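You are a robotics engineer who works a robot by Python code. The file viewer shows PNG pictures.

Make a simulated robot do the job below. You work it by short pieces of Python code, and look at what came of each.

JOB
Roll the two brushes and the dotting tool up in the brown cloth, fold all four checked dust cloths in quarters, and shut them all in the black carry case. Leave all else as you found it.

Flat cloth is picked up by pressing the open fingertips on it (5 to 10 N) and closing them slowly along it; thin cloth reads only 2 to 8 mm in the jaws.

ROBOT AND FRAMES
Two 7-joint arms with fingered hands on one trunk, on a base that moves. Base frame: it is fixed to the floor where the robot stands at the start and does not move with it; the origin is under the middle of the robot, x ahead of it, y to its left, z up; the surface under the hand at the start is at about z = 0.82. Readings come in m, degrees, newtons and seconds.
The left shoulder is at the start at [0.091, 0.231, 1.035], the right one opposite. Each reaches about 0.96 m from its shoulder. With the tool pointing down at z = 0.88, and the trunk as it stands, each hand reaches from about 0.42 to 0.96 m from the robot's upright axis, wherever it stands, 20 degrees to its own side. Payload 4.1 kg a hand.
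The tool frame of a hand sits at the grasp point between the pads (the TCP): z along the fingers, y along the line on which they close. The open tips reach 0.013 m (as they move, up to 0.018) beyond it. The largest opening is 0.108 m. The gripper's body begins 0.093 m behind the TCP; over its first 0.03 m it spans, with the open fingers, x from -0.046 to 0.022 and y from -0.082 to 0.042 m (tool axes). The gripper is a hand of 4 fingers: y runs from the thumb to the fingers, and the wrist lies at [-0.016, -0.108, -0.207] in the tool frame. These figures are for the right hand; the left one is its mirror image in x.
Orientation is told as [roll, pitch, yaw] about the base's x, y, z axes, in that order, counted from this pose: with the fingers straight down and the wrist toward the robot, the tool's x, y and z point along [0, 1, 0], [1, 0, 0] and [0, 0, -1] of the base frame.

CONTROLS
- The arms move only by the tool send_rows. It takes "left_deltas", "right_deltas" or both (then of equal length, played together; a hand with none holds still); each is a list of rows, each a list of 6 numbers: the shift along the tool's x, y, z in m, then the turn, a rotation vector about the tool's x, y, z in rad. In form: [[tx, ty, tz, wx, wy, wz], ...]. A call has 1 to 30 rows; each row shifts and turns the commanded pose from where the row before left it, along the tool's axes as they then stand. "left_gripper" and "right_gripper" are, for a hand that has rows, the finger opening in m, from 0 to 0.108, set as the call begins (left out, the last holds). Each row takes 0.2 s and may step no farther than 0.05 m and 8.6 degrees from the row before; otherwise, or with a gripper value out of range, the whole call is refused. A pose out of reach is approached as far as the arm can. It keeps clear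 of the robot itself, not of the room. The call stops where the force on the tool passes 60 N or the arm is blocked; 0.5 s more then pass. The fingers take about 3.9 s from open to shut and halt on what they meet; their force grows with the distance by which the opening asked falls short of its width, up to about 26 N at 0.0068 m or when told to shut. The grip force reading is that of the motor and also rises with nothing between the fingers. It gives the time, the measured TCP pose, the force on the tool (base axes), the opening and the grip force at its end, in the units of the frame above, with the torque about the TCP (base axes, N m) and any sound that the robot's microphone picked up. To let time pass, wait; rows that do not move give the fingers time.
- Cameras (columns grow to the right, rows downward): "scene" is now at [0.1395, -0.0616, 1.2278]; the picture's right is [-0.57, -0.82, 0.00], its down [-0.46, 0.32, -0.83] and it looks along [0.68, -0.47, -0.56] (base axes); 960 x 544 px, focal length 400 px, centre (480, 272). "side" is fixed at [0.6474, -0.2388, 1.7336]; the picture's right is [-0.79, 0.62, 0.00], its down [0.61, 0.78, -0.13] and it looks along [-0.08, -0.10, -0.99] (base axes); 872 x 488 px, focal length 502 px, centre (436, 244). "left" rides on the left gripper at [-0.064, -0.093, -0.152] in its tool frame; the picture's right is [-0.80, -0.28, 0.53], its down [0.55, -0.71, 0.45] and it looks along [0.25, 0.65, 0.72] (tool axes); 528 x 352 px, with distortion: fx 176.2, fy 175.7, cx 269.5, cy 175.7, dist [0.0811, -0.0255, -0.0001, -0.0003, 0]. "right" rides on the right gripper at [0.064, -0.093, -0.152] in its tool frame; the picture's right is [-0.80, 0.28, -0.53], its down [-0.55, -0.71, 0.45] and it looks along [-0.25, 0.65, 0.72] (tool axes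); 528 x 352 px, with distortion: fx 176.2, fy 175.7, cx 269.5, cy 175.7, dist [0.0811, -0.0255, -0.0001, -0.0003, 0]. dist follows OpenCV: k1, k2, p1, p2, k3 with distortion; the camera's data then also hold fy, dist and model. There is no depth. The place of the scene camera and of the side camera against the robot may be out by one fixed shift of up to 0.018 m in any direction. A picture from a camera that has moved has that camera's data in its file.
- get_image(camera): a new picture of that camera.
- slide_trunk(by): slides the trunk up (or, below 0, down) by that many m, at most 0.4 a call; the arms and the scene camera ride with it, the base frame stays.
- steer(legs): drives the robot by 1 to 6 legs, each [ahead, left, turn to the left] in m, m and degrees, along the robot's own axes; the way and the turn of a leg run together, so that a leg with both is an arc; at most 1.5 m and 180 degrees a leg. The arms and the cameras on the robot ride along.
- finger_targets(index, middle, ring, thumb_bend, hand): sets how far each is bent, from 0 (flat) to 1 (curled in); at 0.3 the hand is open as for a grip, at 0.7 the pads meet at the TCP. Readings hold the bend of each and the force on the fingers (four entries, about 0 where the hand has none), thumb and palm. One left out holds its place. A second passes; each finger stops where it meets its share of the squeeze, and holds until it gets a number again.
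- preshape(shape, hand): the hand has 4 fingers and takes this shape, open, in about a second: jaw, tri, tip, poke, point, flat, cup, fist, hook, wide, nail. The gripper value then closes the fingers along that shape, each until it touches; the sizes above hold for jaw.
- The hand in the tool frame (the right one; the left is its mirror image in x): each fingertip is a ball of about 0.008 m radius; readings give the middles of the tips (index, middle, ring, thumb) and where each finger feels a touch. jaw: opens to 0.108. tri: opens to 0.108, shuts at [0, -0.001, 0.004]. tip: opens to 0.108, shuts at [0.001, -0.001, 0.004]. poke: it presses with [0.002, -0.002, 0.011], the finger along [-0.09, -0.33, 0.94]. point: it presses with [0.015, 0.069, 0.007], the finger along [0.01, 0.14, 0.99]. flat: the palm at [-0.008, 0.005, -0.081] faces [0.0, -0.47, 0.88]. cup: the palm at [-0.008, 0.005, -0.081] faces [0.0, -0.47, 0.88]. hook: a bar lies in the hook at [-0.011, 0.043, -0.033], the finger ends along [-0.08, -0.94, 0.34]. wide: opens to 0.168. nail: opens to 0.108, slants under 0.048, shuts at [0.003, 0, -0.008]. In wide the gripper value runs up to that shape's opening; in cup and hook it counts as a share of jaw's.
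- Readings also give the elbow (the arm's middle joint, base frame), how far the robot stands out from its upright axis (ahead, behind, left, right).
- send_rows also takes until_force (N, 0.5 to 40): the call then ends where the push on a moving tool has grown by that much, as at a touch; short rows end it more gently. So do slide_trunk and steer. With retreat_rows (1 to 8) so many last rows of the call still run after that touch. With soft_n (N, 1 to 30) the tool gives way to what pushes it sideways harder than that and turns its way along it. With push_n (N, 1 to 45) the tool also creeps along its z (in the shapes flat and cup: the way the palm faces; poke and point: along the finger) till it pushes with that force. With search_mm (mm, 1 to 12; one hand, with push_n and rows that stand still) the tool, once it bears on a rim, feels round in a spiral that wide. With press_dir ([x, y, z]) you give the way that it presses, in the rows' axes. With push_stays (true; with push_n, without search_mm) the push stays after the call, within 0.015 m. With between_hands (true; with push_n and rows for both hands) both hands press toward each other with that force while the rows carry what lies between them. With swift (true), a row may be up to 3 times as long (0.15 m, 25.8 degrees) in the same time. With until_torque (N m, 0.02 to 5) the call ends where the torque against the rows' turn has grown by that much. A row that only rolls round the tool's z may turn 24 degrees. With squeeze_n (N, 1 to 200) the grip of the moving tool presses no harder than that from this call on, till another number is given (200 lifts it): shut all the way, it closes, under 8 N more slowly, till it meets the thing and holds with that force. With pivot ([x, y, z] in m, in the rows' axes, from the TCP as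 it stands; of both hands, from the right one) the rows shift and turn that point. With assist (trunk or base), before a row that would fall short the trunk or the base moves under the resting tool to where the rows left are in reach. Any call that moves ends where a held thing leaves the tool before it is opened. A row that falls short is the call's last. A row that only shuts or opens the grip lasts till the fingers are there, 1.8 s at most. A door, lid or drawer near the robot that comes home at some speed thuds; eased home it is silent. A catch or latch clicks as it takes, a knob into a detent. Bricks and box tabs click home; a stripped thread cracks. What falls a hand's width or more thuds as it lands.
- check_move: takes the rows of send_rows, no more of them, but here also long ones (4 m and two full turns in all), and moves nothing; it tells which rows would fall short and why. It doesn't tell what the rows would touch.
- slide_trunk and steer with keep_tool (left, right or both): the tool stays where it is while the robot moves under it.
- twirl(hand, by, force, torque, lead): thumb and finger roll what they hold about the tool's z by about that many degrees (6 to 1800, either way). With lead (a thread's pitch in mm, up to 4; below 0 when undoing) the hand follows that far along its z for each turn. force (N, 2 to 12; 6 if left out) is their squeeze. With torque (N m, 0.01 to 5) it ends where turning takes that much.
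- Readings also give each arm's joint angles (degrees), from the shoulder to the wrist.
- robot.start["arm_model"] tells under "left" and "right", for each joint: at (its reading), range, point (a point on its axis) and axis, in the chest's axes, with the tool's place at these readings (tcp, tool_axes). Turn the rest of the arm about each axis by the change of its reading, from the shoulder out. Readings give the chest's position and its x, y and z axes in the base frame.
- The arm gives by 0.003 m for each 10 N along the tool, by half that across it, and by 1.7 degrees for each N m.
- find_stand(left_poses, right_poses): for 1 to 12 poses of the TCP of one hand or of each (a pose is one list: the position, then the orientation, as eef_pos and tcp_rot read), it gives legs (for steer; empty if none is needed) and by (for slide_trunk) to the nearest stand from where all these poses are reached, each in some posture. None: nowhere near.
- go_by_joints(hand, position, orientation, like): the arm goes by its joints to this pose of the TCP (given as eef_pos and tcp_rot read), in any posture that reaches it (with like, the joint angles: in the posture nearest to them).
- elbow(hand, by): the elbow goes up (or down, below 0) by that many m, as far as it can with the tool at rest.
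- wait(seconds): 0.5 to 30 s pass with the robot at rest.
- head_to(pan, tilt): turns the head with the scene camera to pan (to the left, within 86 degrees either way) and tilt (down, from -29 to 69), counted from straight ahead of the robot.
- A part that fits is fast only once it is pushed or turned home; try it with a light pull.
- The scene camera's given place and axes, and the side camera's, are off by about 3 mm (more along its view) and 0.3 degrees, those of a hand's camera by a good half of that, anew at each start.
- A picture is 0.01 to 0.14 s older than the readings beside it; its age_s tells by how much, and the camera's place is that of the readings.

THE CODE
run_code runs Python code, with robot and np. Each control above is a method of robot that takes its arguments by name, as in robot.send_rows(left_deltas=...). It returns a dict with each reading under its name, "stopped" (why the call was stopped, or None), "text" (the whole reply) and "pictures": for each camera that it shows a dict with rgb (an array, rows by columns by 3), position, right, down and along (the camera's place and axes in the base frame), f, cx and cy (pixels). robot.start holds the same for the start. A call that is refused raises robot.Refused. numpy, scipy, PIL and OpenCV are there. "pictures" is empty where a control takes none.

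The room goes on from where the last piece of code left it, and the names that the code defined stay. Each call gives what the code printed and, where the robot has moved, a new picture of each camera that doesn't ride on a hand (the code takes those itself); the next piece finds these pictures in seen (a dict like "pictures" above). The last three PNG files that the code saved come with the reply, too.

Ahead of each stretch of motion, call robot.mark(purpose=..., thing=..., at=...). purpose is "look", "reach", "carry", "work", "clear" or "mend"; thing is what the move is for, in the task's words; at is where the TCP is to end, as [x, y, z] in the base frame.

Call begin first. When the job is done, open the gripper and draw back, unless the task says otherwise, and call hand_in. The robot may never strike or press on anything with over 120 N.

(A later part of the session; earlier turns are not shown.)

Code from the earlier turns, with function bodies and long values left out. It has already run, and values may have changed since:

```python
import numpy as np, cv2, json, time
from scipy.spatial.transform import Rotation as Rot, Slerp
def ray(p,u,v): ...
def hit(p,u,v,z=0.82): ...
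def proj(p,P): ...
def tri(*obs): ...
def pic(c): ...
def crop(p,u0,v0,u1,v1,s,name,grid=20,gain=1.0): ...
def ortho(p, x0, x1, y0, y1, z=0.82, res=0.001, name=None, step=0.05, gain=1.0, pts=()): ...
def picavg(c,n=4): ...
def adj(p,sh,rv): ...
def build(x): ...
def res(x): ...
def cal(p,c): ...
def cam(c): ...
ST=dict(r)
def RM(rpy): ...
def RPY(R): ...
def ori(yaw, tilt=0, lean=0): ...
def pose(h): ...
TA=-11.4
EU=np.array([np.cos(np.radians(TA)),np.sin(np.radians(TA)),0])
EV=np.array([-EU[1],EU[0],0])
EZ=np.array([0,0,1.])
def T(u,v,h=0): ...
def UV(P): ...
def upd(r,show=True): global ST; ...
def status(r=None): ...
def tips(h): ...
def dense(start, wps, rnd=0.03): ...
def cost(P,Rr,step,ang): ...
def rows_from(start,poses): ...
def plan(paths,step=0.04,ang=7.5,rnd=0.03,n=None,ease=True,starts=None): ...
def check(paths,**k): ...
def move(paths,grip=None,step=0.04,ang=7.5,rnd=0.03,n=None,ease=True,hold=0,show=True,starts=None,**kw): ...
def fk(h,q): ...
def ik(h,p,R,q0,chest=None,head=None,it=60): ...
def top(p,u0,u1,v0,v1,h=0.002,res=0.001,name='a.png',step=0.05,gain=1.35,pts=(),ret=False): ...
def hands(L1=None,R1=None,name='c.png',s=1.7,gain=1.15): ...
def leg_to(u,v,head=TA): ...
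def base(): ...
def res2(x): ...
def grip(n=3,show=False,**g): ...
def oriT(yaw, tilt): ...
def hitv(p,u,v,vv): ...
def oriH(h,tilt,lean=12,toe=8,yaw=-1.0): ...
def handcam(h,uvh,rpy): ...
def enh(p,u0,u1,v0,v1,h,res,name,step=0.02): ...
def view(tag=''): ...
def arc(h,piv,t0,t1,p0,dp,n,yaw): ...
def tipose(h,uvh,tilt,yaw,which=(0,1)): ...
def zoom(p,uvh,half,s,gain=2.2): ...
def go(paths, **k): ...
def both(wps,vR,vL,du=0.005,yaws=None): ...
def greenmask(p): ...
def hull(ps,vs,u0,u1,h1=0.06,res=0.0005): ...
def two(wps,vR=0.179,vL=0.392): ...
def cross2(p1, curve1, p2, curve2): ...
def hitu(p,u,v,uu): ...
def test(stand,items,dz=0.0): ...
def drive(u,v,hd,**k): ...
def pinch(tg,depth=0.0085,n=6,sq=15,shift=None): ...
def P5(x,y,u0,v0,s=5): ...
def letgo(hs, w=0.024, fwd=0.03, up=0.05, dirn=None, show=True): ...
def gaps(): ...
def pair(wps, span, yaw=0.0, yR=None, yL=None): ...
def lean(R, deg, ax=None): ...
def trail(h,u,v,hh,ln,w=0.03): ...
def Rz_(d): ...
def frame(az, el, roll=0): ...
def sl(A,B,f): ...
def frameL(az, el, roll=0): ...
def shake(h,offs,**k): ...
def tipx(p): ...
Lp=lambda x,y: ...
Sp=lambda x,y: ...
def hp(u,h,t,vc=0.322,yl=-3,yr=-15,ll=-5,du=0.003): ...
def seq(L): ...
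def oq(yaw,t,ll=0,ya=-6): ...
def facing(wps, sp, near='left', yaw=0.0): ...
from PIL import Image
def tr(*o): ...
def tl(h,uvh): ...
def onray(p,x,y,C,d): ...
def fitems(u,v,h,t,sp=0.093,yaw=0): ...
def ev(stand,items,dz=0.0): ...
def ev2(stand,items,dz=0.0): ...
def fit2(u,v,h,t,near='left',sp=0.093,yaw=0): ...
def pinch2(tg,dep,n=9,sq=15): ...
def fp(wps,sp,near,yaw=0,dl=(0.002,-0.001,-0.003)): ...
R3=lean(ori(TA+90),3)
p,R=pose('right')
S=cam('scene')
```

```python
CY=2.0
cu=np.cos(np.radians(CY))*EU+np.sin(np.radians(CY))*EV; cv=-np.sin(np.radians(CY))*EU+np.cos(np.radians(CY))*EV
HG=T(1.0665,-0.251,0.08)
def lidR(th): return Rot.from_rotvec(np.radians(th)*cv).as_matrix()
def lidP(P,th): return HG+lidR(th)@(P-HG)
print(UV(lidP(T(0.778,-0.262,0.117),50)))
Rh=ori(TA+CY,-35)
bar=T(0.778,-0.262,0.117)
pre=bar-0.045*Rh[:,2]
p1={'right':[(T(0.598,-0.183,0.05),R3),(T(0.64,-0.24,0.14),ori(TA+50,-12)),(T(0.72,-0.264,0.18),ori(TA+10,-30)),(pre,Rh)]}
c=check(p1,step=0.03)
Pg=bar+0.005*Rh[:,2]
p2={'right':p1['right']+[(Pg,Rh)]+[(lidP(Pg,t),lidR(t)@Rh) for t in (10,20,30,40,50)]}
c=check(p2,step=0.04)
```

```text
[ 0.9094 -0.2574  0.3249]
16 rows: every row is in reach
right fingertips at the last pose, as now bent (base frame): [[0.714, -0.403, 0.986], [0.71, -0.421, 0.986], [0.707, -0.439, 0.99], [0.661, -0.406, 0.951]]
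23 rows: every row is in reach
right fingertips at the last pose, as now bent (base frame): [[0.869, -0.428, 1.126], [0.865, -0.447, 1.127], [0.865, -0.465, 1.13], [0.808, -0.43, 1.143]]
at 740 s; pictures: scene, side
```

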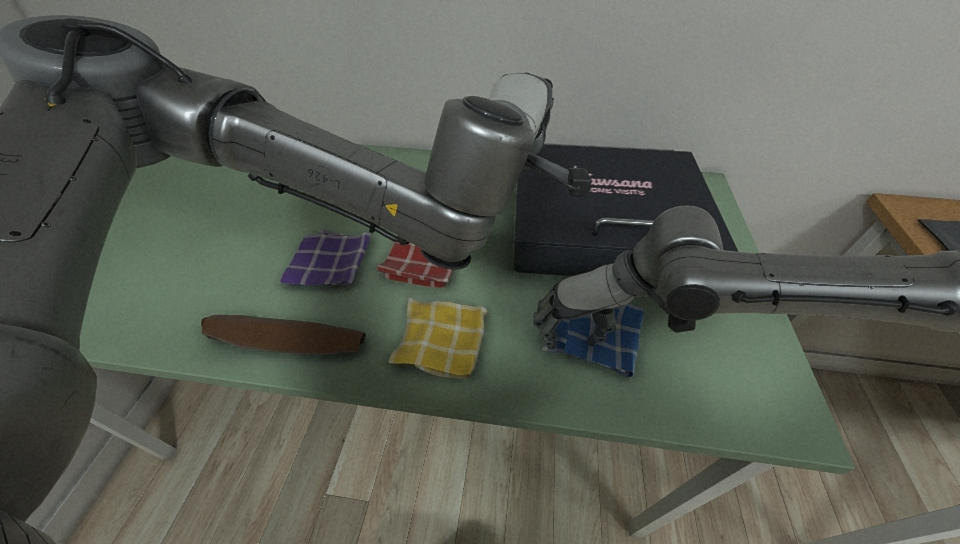

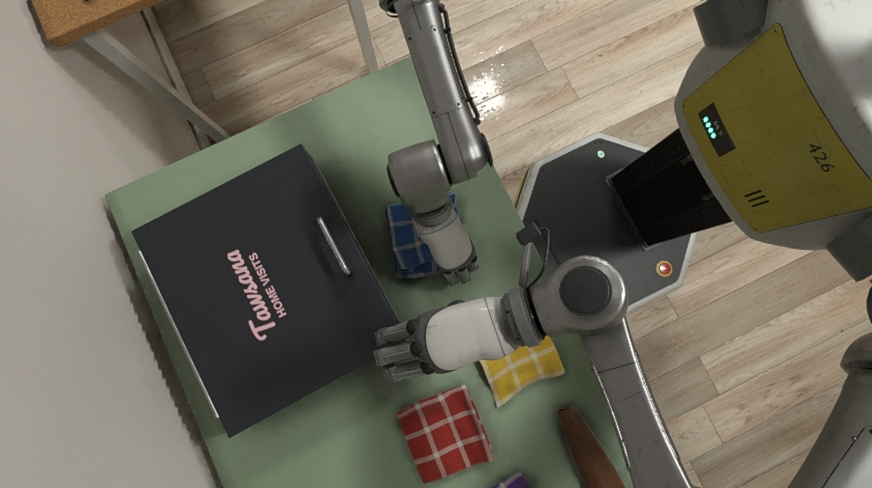

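```python
robot.mark(purpose='reach',thing='handle of the black carry case',at=Pg.tolist())
r=go(p1,step=0.03,grip={'right':0.048})
L1,R1=hands()
q=R1['rgb'].copy()
for uvh in [(0.775,-0.21,0.117),(0.778,-0.262,0.117),(0.781,-0.31,0.117),(0.744,-0.075,0.084),(0.757,-0.452,0.084)]:
    x,y=proj(R1,T(*uvh))[:2]; print(uvh,round(float(x),1),round(float(y),1)); cv2.circle(q,(int(round(x)),int(round(y))),2,(255,0,0),-1)
Image.fromarray(cv2.resize(q,None,fx=2.2,fy=2.2,interpolation=cv2.INTER_CUBIC)).save('a.png')
```

```text
t 743.5 stopped: None
  l uvh [ 0.7302 -0.0839  0.2797] rpy [0.3, -35.0, -19.6] F [-1.5, -0.2, 0.8] w 0.0295 g 0.1 ff [0.1, 0.1, 0.0, 0.0, 0.0, 0.1]
  r uvh [ 0.7525 -0.2616  0.153 ] rpy [0.0, -34.9, -9.5] F [-2.0, 2.3, -1.6] w 0.0471 g 0.1 ff [0.0, 0.0, 0.1, 0.0, 0.0, 0.0]
  > right joints allow a turn about the tool's z of: [90.0, -110.0]
(0.775, -0.21, 0.117) 211.2 201.3
(0.778, -0.262, 0.117) 249.2 222.3
(0.781, -0.31, 0.117) 279.9 239.7
(0.744, -0.075, 0.084) 29.6 162.1
(0.757, -0.452, 0.084) 351.0 321.7
at 744 s; pictures: scene, side, c.png, a.png
```

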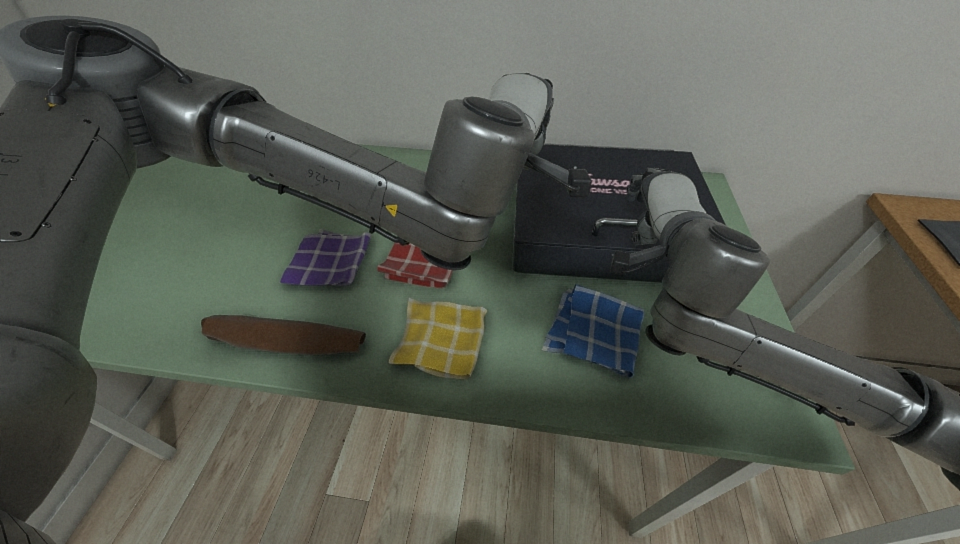

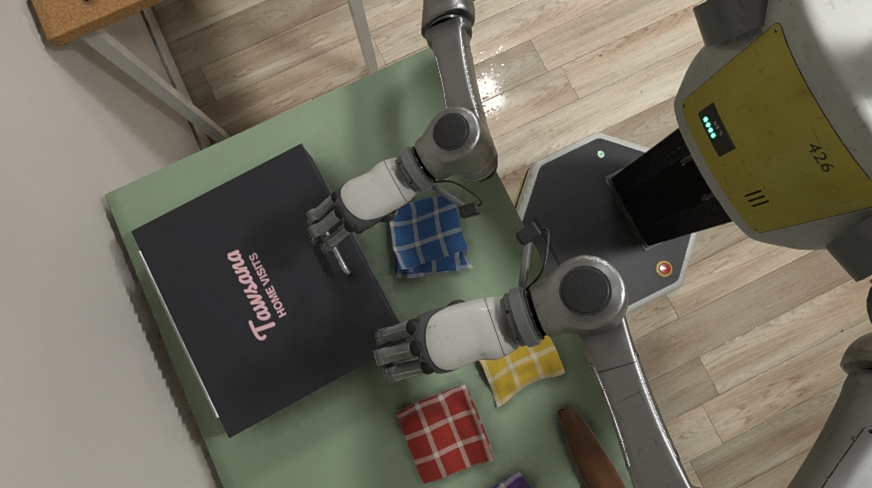

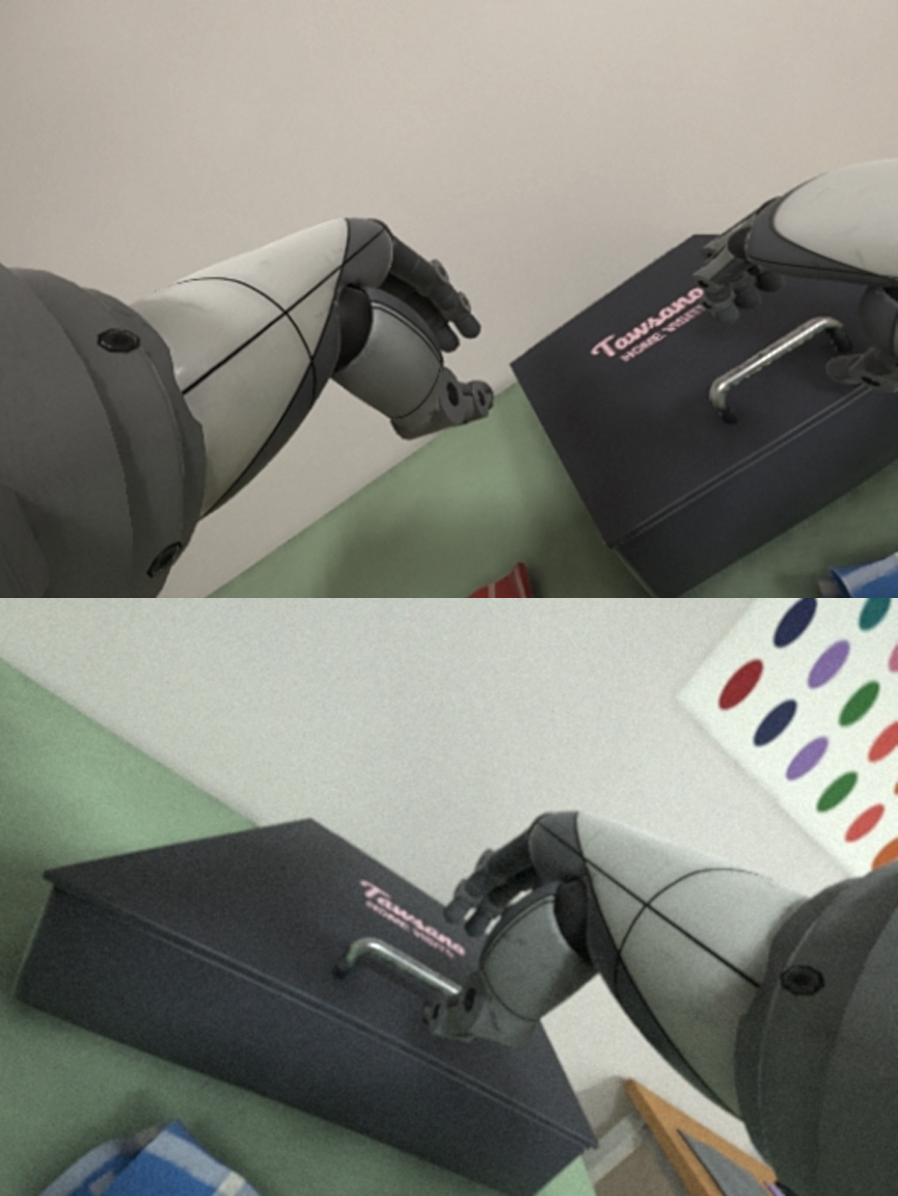

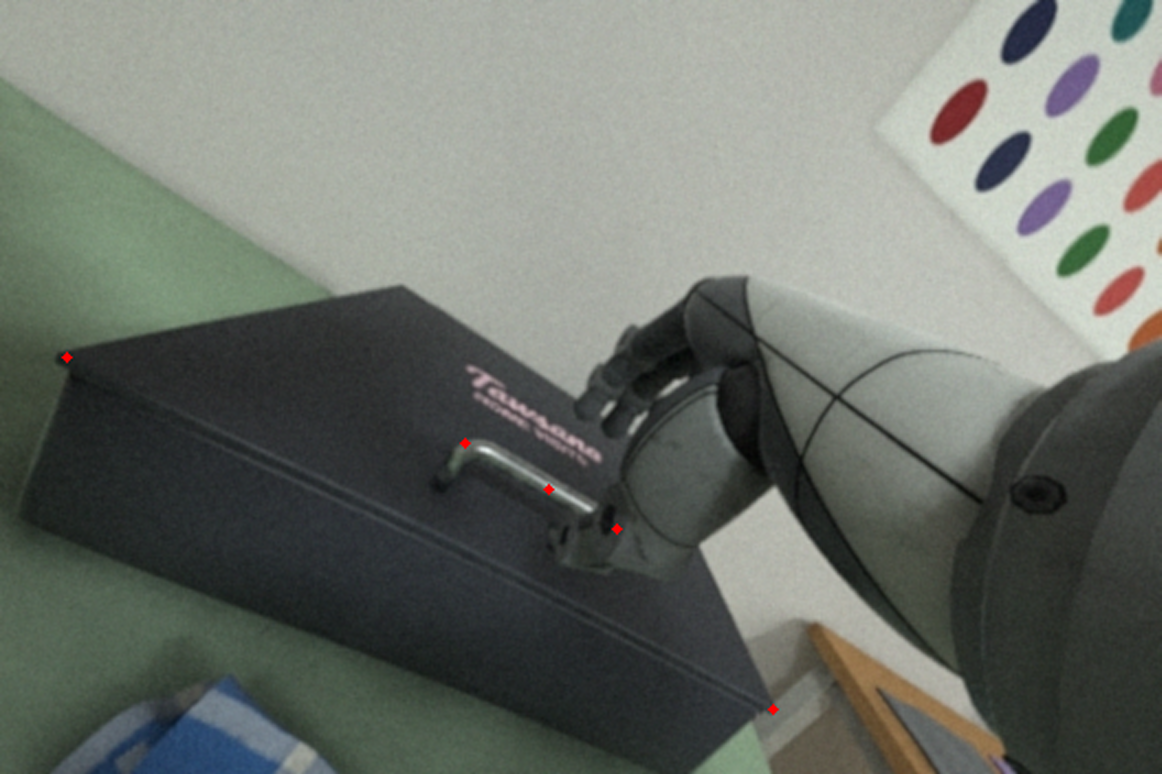

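```python
r=go({'right':[(Pg,Rh)]},step=0.012,grip={'right':0.03})
L1,R1=hands(name='b.png')
if abs(ST['right_contact_force'][2])<6:
    r=grip(n=5,right=0,squeeze_n=20,show=True)
    print(ST['right_fingertips']); print({k:v for k,v in ST.items() if k.startswith('right') and 'touch' in k})
L1,R1=hands()
```

```text
t 745.0 stopped: None
  l uvh [ 0.7305 -0.0838  0.2796] rpy [0.3, -35.0, -19.6] F [-0.9, -0.3, 0.3] w 0.0295 g 0.1 ff [0.1, 0.0, 0.0, 0.0, 0.0, 0.0]
  r uvh [ 0.7814 -0.2602  0.1124] rpy [0.0, -34.8, -9.4] F [-1.0, -1.2, -1.5] w 0.0301 g 0.1 ff [0.1, 0.0, 0.1, 0.0, 0.0, 0.0]
  > right joints allow a turn about the tool's z of: [100.0, -350.0]
t 748.1 stopped: None
  l uvh [ 0.7309 -0.0838  0.2794] rpy [0.3, -34.9, -19.6] F [-1.4, 0.1, 0.7] w 0.0295 g 0.1 ff [0.0, 0.0, 0.0, 0.0, 0.0, 0.1]
  r uvh [ 0.7824 -0.2602  0.1108] rpy [-0.1, -34.8, -9.3] F [4.5, -1.1, -2.2] w 0.0 g 20.5 ff [12.2, 3.0, 2.1, 0.1, 14.3, 0.0]
  > right joints allow a turn about the tool's z of: [100.0, -350.0]
[[0.0063, 0.0048, 0.0036], [-0.0111, 0.002, 0.0026], [-0.0287, 0.0072, -0.0013], [0.0029, -0.0036, 0.0011]]
{'right_touch': [[0.0054, 0.0037, -0.0027], [-0.0094, 0.0025, -0.0031], [-0.0284, 0.0048, -0.0062], [0.0018, -0.0018, -0.0026]]}
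at 748 s; pictures: scene, side, b.png, c.png
```

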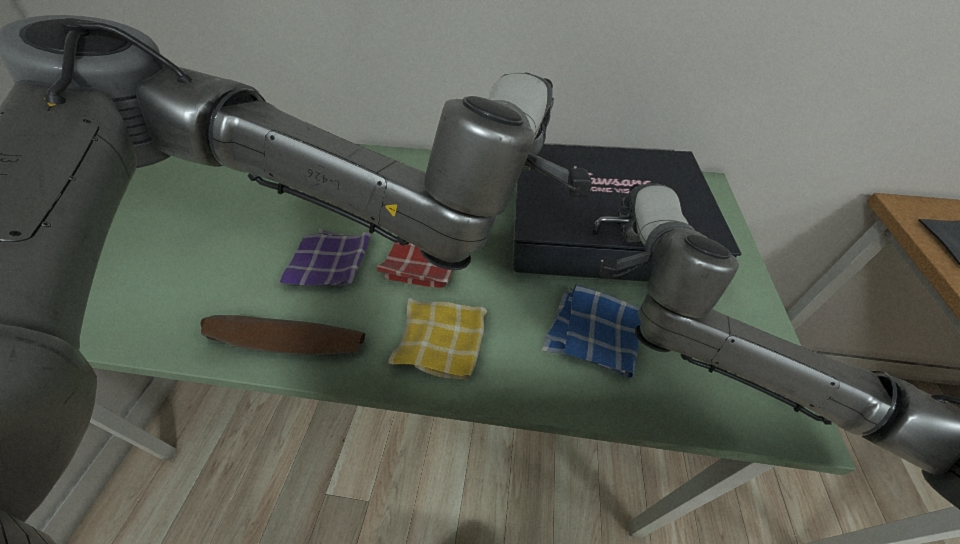

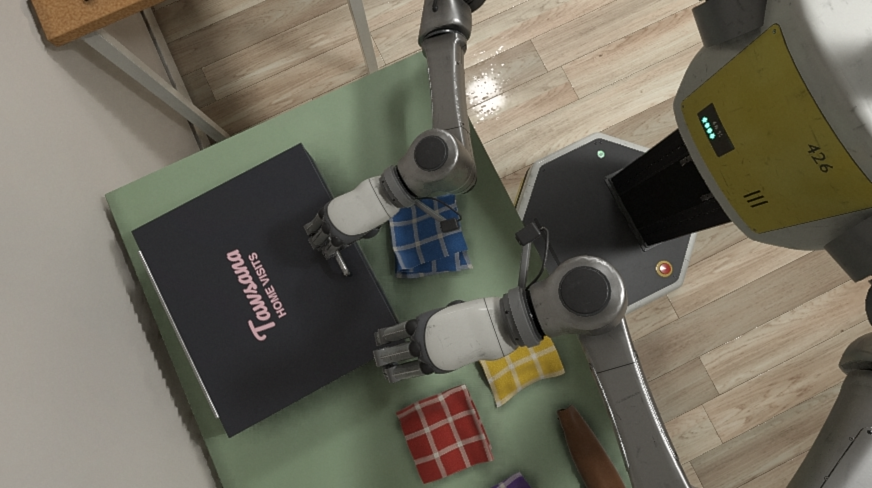

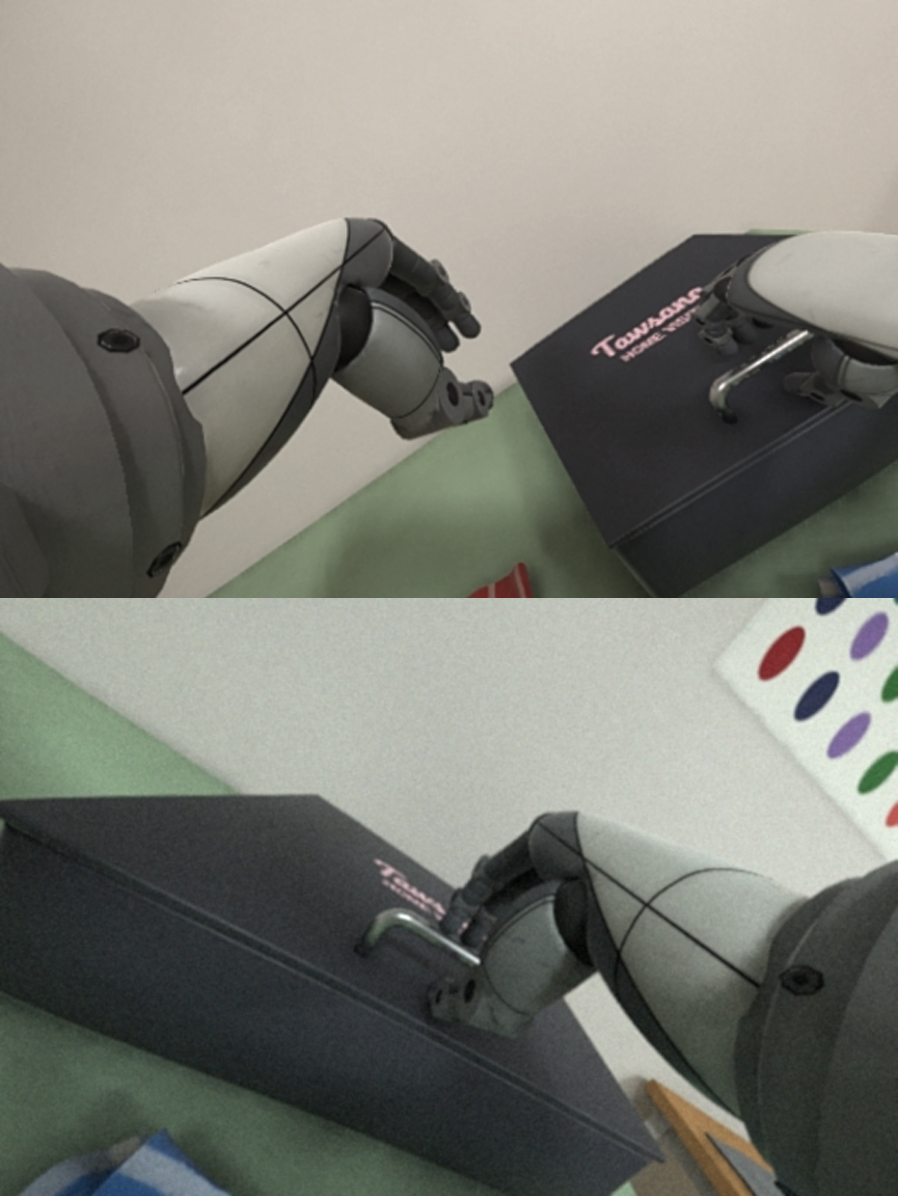

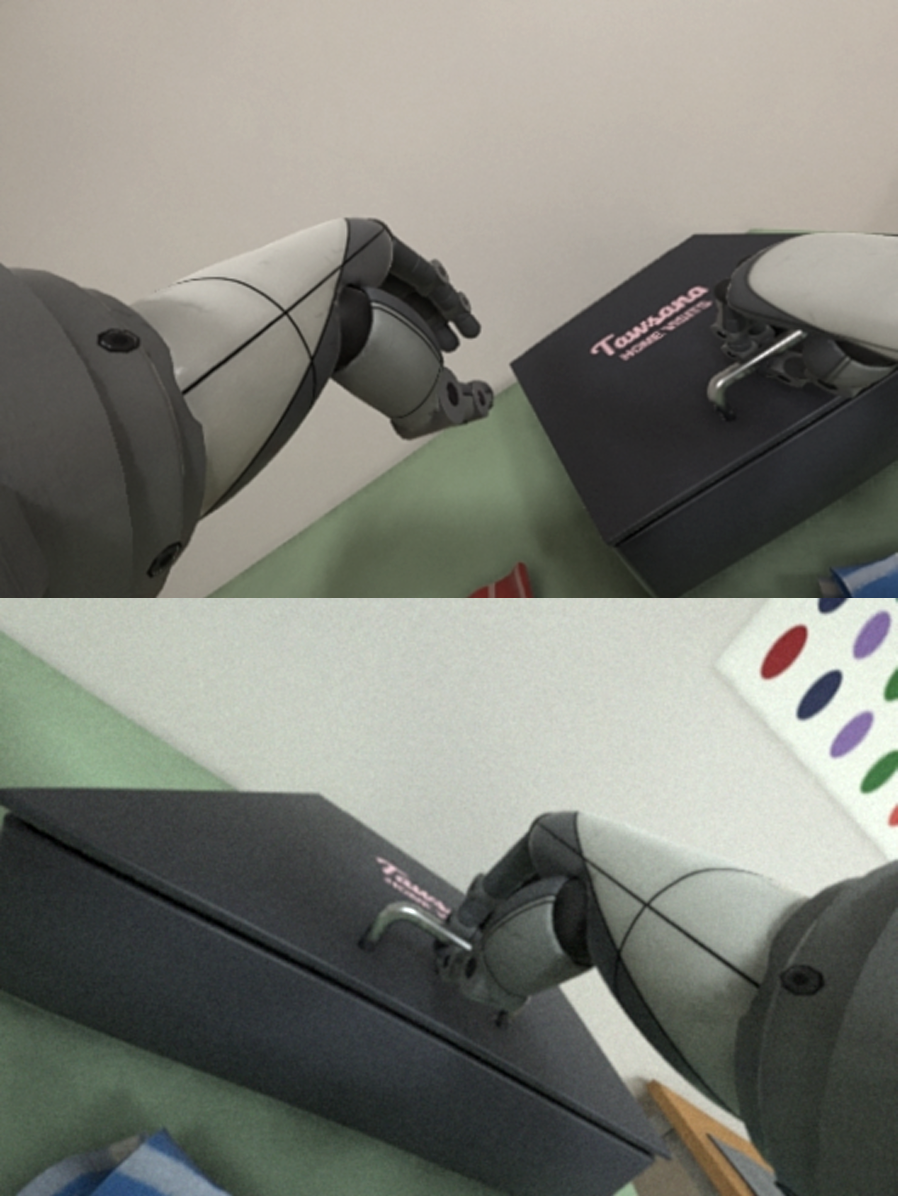

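```python
def arcR(a,b,d=5):
    ts=list(np.arange(a,b,d if b>a else -d)[1:])+[b]
    return [(lidP(Pg,t),lidR(t)@Rh) for t in ts]
robot.mark(purpose='work',thing='lid of the black carry case',at=lidP(Pg,50).tolist())
r=go({'right':arcR(0,25)},step=0.016,rnd=0.01)
print(ST['right_touch'])
L1,R1=hands()
```

```text
t 750.4 stopped: None
  l uvh [ 0.7307 -0.0839  0.2794] rpy [0.3, -35.0, -19.6] F [-1.3, -0.2, 0.9] w 0.0295 g 0.0 ff [0.1, 0.0, 0.1, 0.0, 0.0, 0.0]
  r uvh [ 0.8217 -0.2596  0.2295] rpy [0.1, -10.0, -9.3] F [-2.8, -0.5, -5.9] w 0.0 g 20.0 ff [2.7, 0.0, 1.2, 0.1, 0.1, 0.0]
  > right joints allow a turn about the tool's z of: [110.0, -220.0]
[[0.0103, 0.0082, -0.0117], None, [-0.0278, 0.0049, -0.0078], None]
at 750 s; pictures: scene, side, c.png
```

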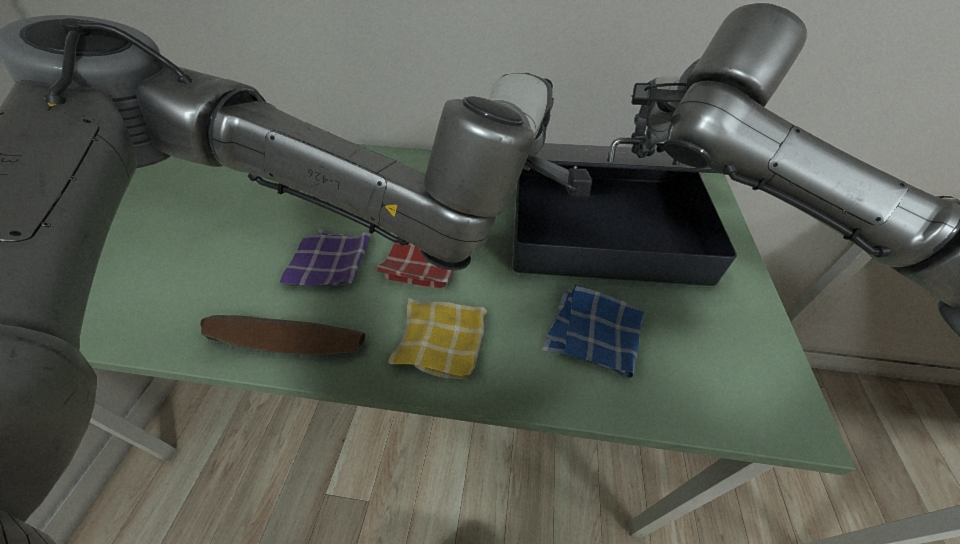

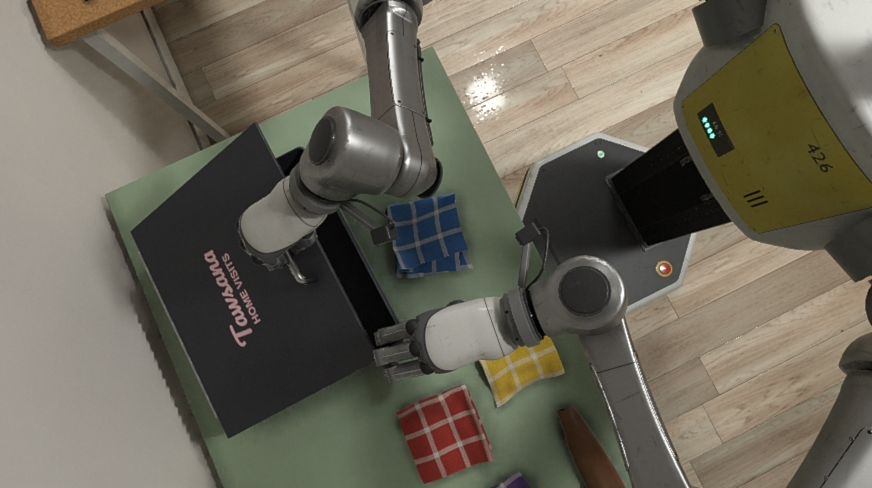

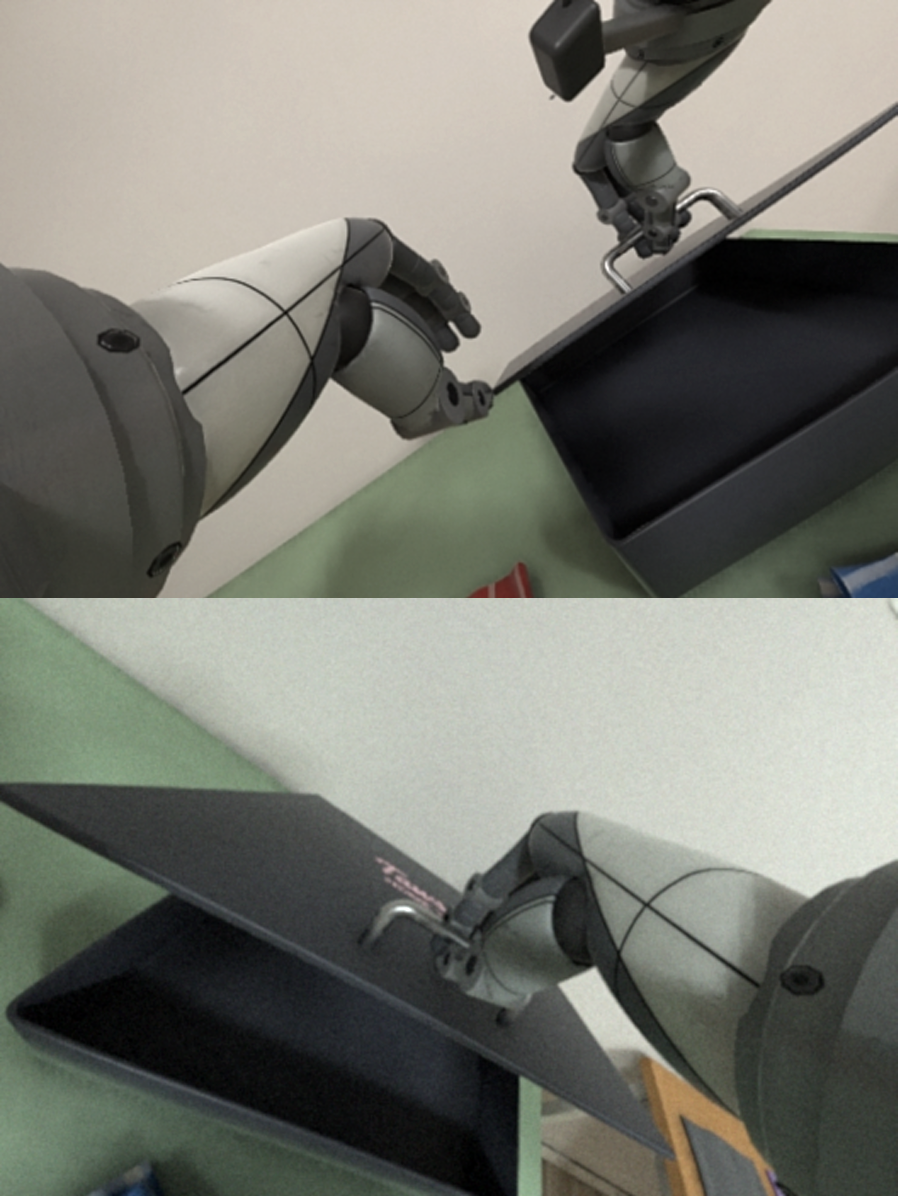

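```python
r=go({'right':arcR(25,50)},step=0.018,rnd=0.01)
print(ST['right_touch'])
L1,R1=hands()
S=cam('scene'); D=cam('side')
FL=T(0.744,-0.075,0.084); FR=T(0.757,-0.452,0.084)
def dots(p,Ps,name,s=2):
    q=p['rgb'].copy(); q=cv2.resize(q,None,fx=s,fy=s,interpolation=cv2.INTER_CUBIC)
    for P in Ps:
        x,y=proj(p,P)[:2]; cv2.circle(q,(int(round((x+.5)*s)),int(round((y+.5)*s))),3,(255,0,0),-1)
    Image.fromarray(q).save(name)
dots(L1,[lidP(FL,50.6),lidP(FR,50.6),lidP(0.5*(FL+FR),50.6)],'a.png')
dots(S,[lidP(FL,50.6),lidP(FR,50.6),lidP(0.5*(FL+FR),50.6)],'b.png',1.3)
```

```text
t 752.5 stopped: None
  l uvh [ 0.7302 -0.0836  0.2797] rpy [0.3, -35.0, -19.6] F [-0.8, -0.2, 0.5] w 0.0295 g 0.1 ff [0.0, 0.1, 0.1, 0.1, 0.0, 0.0]
  r uvh [ 0.9091 -0.2559  0.3198] rpy [0.1, 15.1, -9.5] F [-3.0, 1.4, -3.4] w 0.0 g 19.7 ff [1.3, 0.0, 0.3, 0.0, 0.0, 0.0]
  > right joints allow a turn about the tool's z of: [50.0, -40.0]
[[0.0015, 0.0097, -0.0117], None, [-0.027, 0.0047, -0.0101], None]
at 753 s; pictures: scene, side, c.png, a.png, b.png
```

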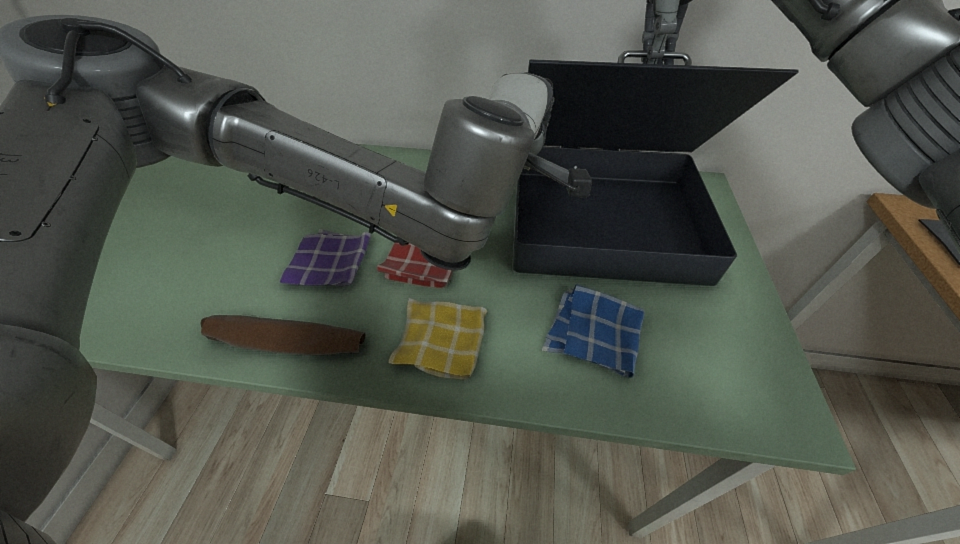

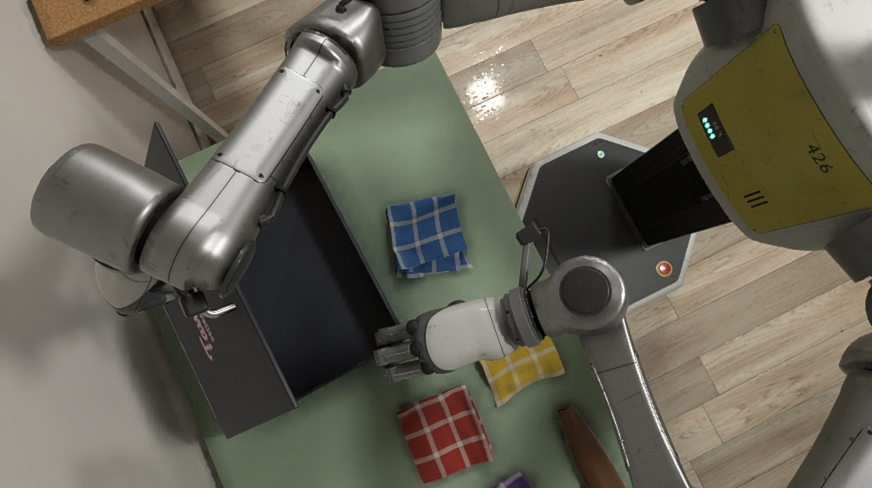

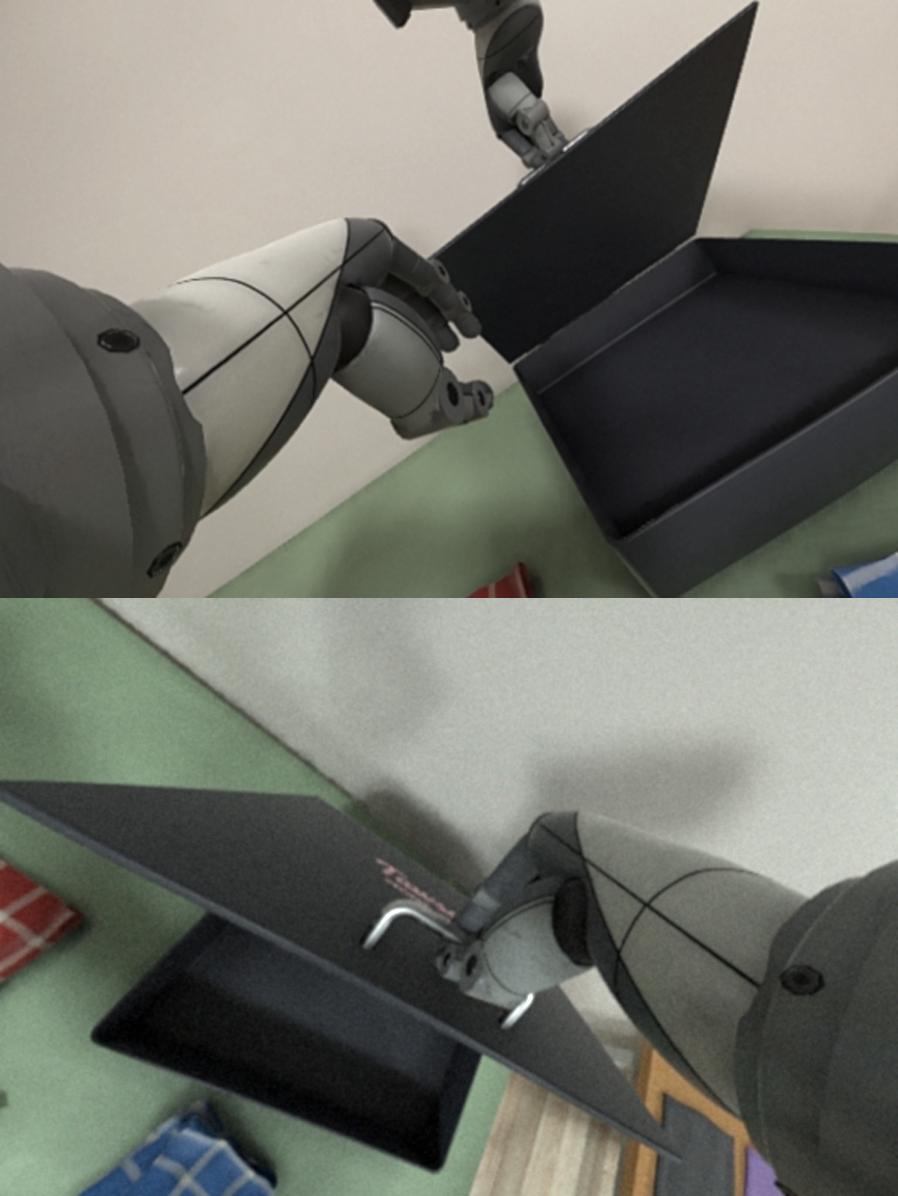

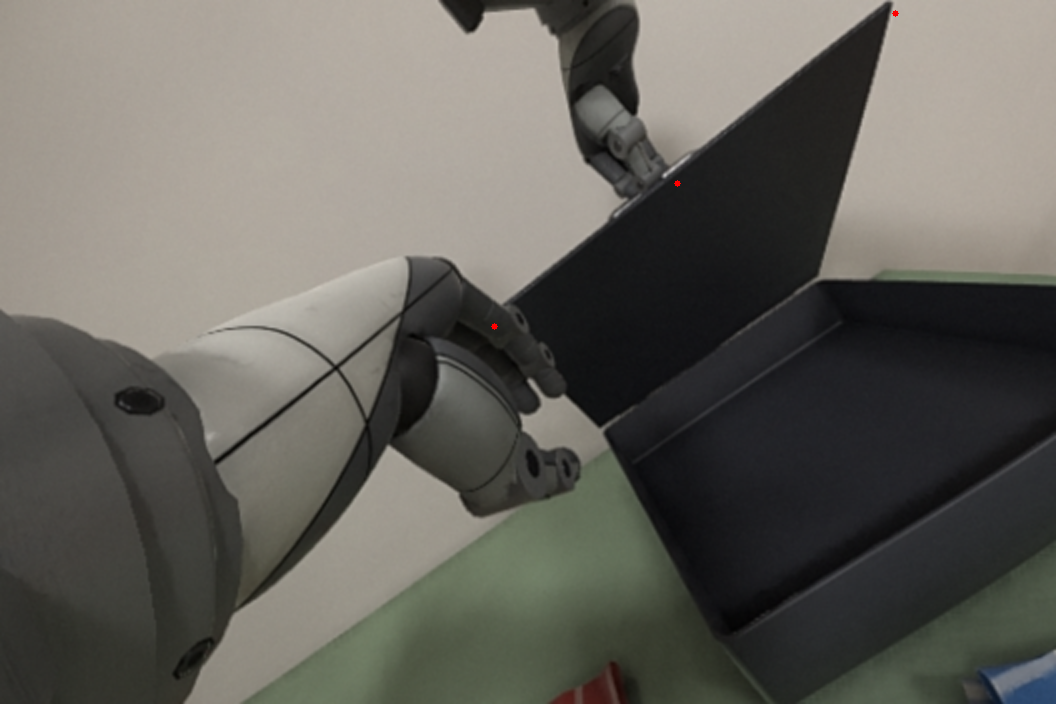

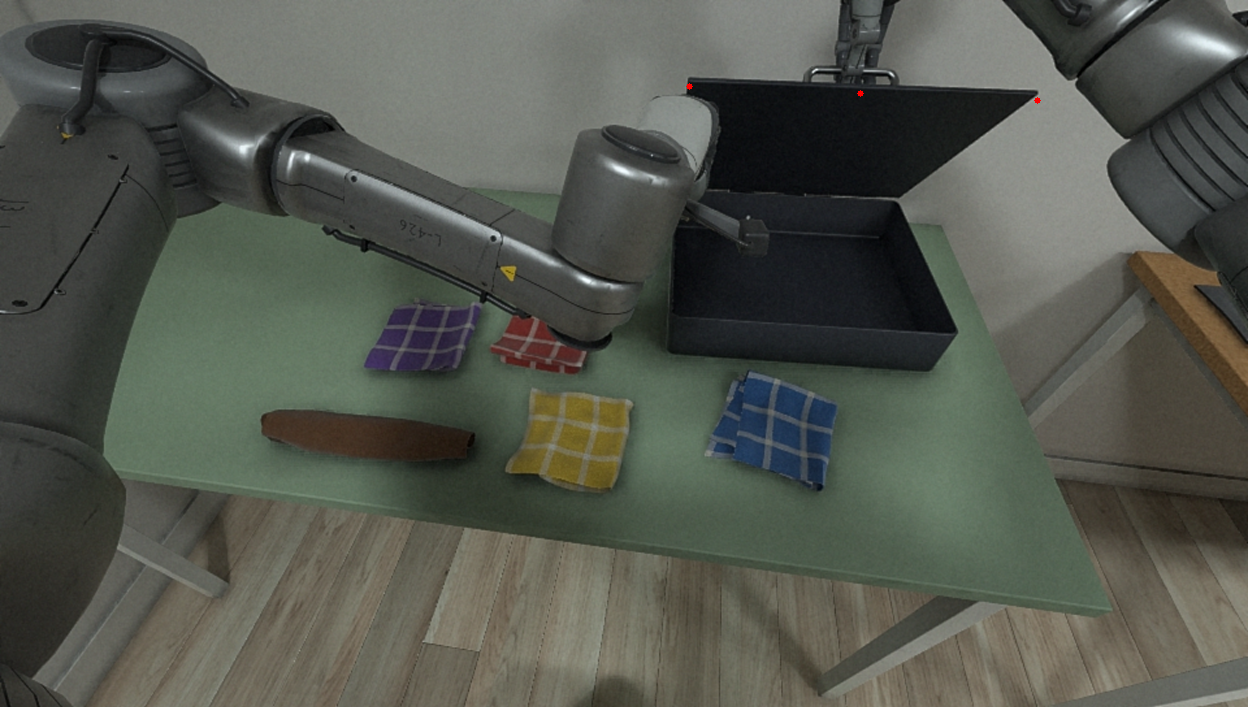

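```python
eL=tr((S,530,60.5),(D,297,406))
eR=tr((S,797,70),(D,157,123),(L1,445.5,1),(R1,401,331))
eR2=tr((L1,445.5,1),(R1,401,331))
for th in (50,52,53,54): print(th,UV(lidP(FL,th)).round(4),UV(lidP(FR,th)).round(4))
# rim corners
crop(S,500,130,760,300,4,'a.png',gain=2.5)
crop(D,120,100,420,450,3,'b.png',gain=2.2)
```

```text
[ 0.862 -0.071  0.335] [0.0001 0.0001]
[ 0.877 -0.446  0.335] [0.0023 0.0014 0.0031 0.0026]
[ 0.878 -0.452  0.334] [0.0005 0.0005]
50 [ 0.8599 -0.071   0.3248] [ 0.873  -0.4479  0.3249]
52 [ 0.8686 -0.0706  0.3316] [ 0.8817 -0.4476  0.3317]
53 [ 0.873  -0.0705  0.3349] [ 0.8861 -0.4475  0.335 ]
54 [ 0.8775 -0.0703  0.3381] [ 0.8905 -0.4473  0.3383]
at 753 s; pictures: a.png, b.png
```

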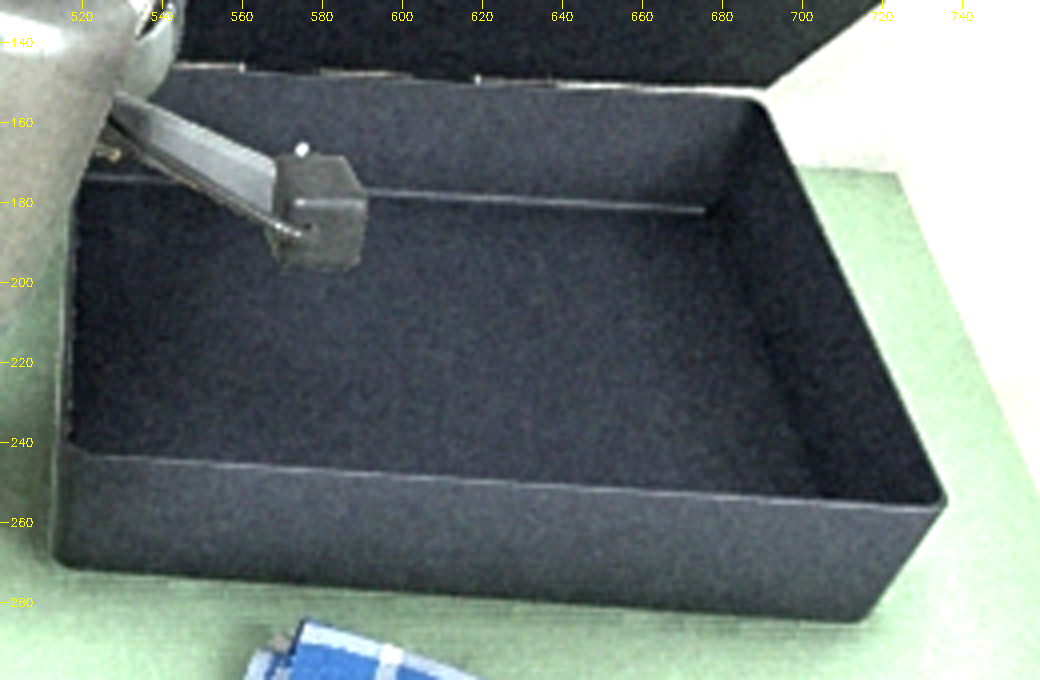

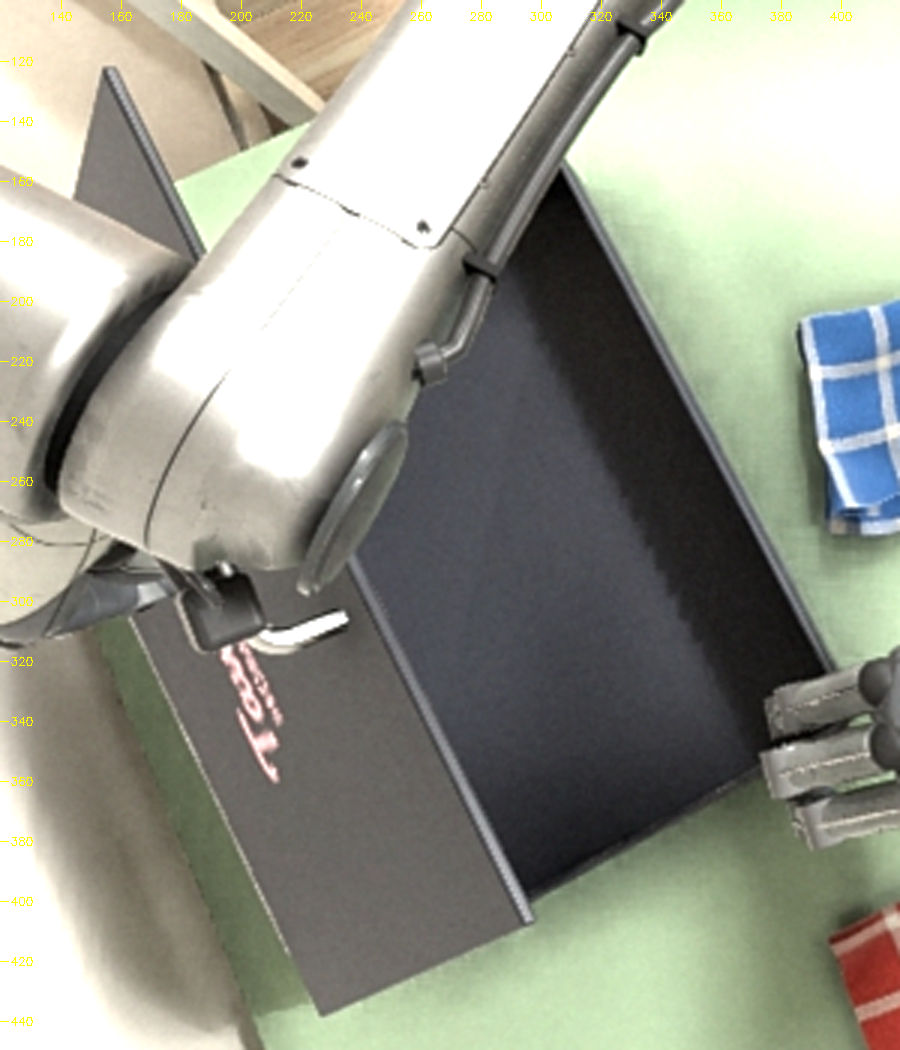

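```python
HG2=T(1.070,-0.251,0.086)
def edge(th,v=-0.105,dep=0.0):
    # point in the lid's plane, dep inside its front edge
    r_=0.319-dep
    return HG2+cv*((v+0.251))+r_*(-np.cos(np.radians(th))*cu+np.sin(np.radians(th))*EZ)
print(UV(edge(51.3,-0.071)),UV(edge(0,-0.075)),UV(edge(96)))
def Lf(th): return ori(TA-8,np.interp(th,[51,96],[-37,-28]))
Pin=edge(51.3,dep=0.013); 
pl={'left':[(T(0.78,-0.097,0.37),Lf(51)),(Pin-0.045*Lf(51)[:,2],Lf(51))]}
c=check(pl,step=0.03)
pl2={'left':pl['left']+[(Pin,Lf(51))]+[(edge(t,dep=0.013),Lf(t)) for t in (60,70,80,90,97)]}
c=check(pl2,step=0.03)
```

```text
[ 0.8644 -0.0781  0.335 ] [ 0.7451 -0.0862  0.086 ] [ 1.0982 -0.1039  0.4033]
7 rows: every row is in reach
left fingertips at the last pose, as now bent (base frame): [[0.824, -0.289, 1.191], [0.83, -0.272, 1.191], [0.834, -0.253, 1.194], [0.794, -0.268, 1.165]]
16 rows: left hand would fall short: row 15, 16 (row 15: the arm is stretched; short by 0.016 m and 1.0 degrees; no clear posture reaches the last pose from here; it does with the base 0.1 m ahead and 0.0 to the left; with assist the robot looks for a place from which the rows are in reach)
left fingertips at the last pose, as now bent (base frame): [[1.077, -0.336, 1.217], [1.083, -0.319, 1.217], [1.087, -0.3, 1.22], [1.043, -0.313, 1.197]]
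at 753 s; pictures: scene, side
```

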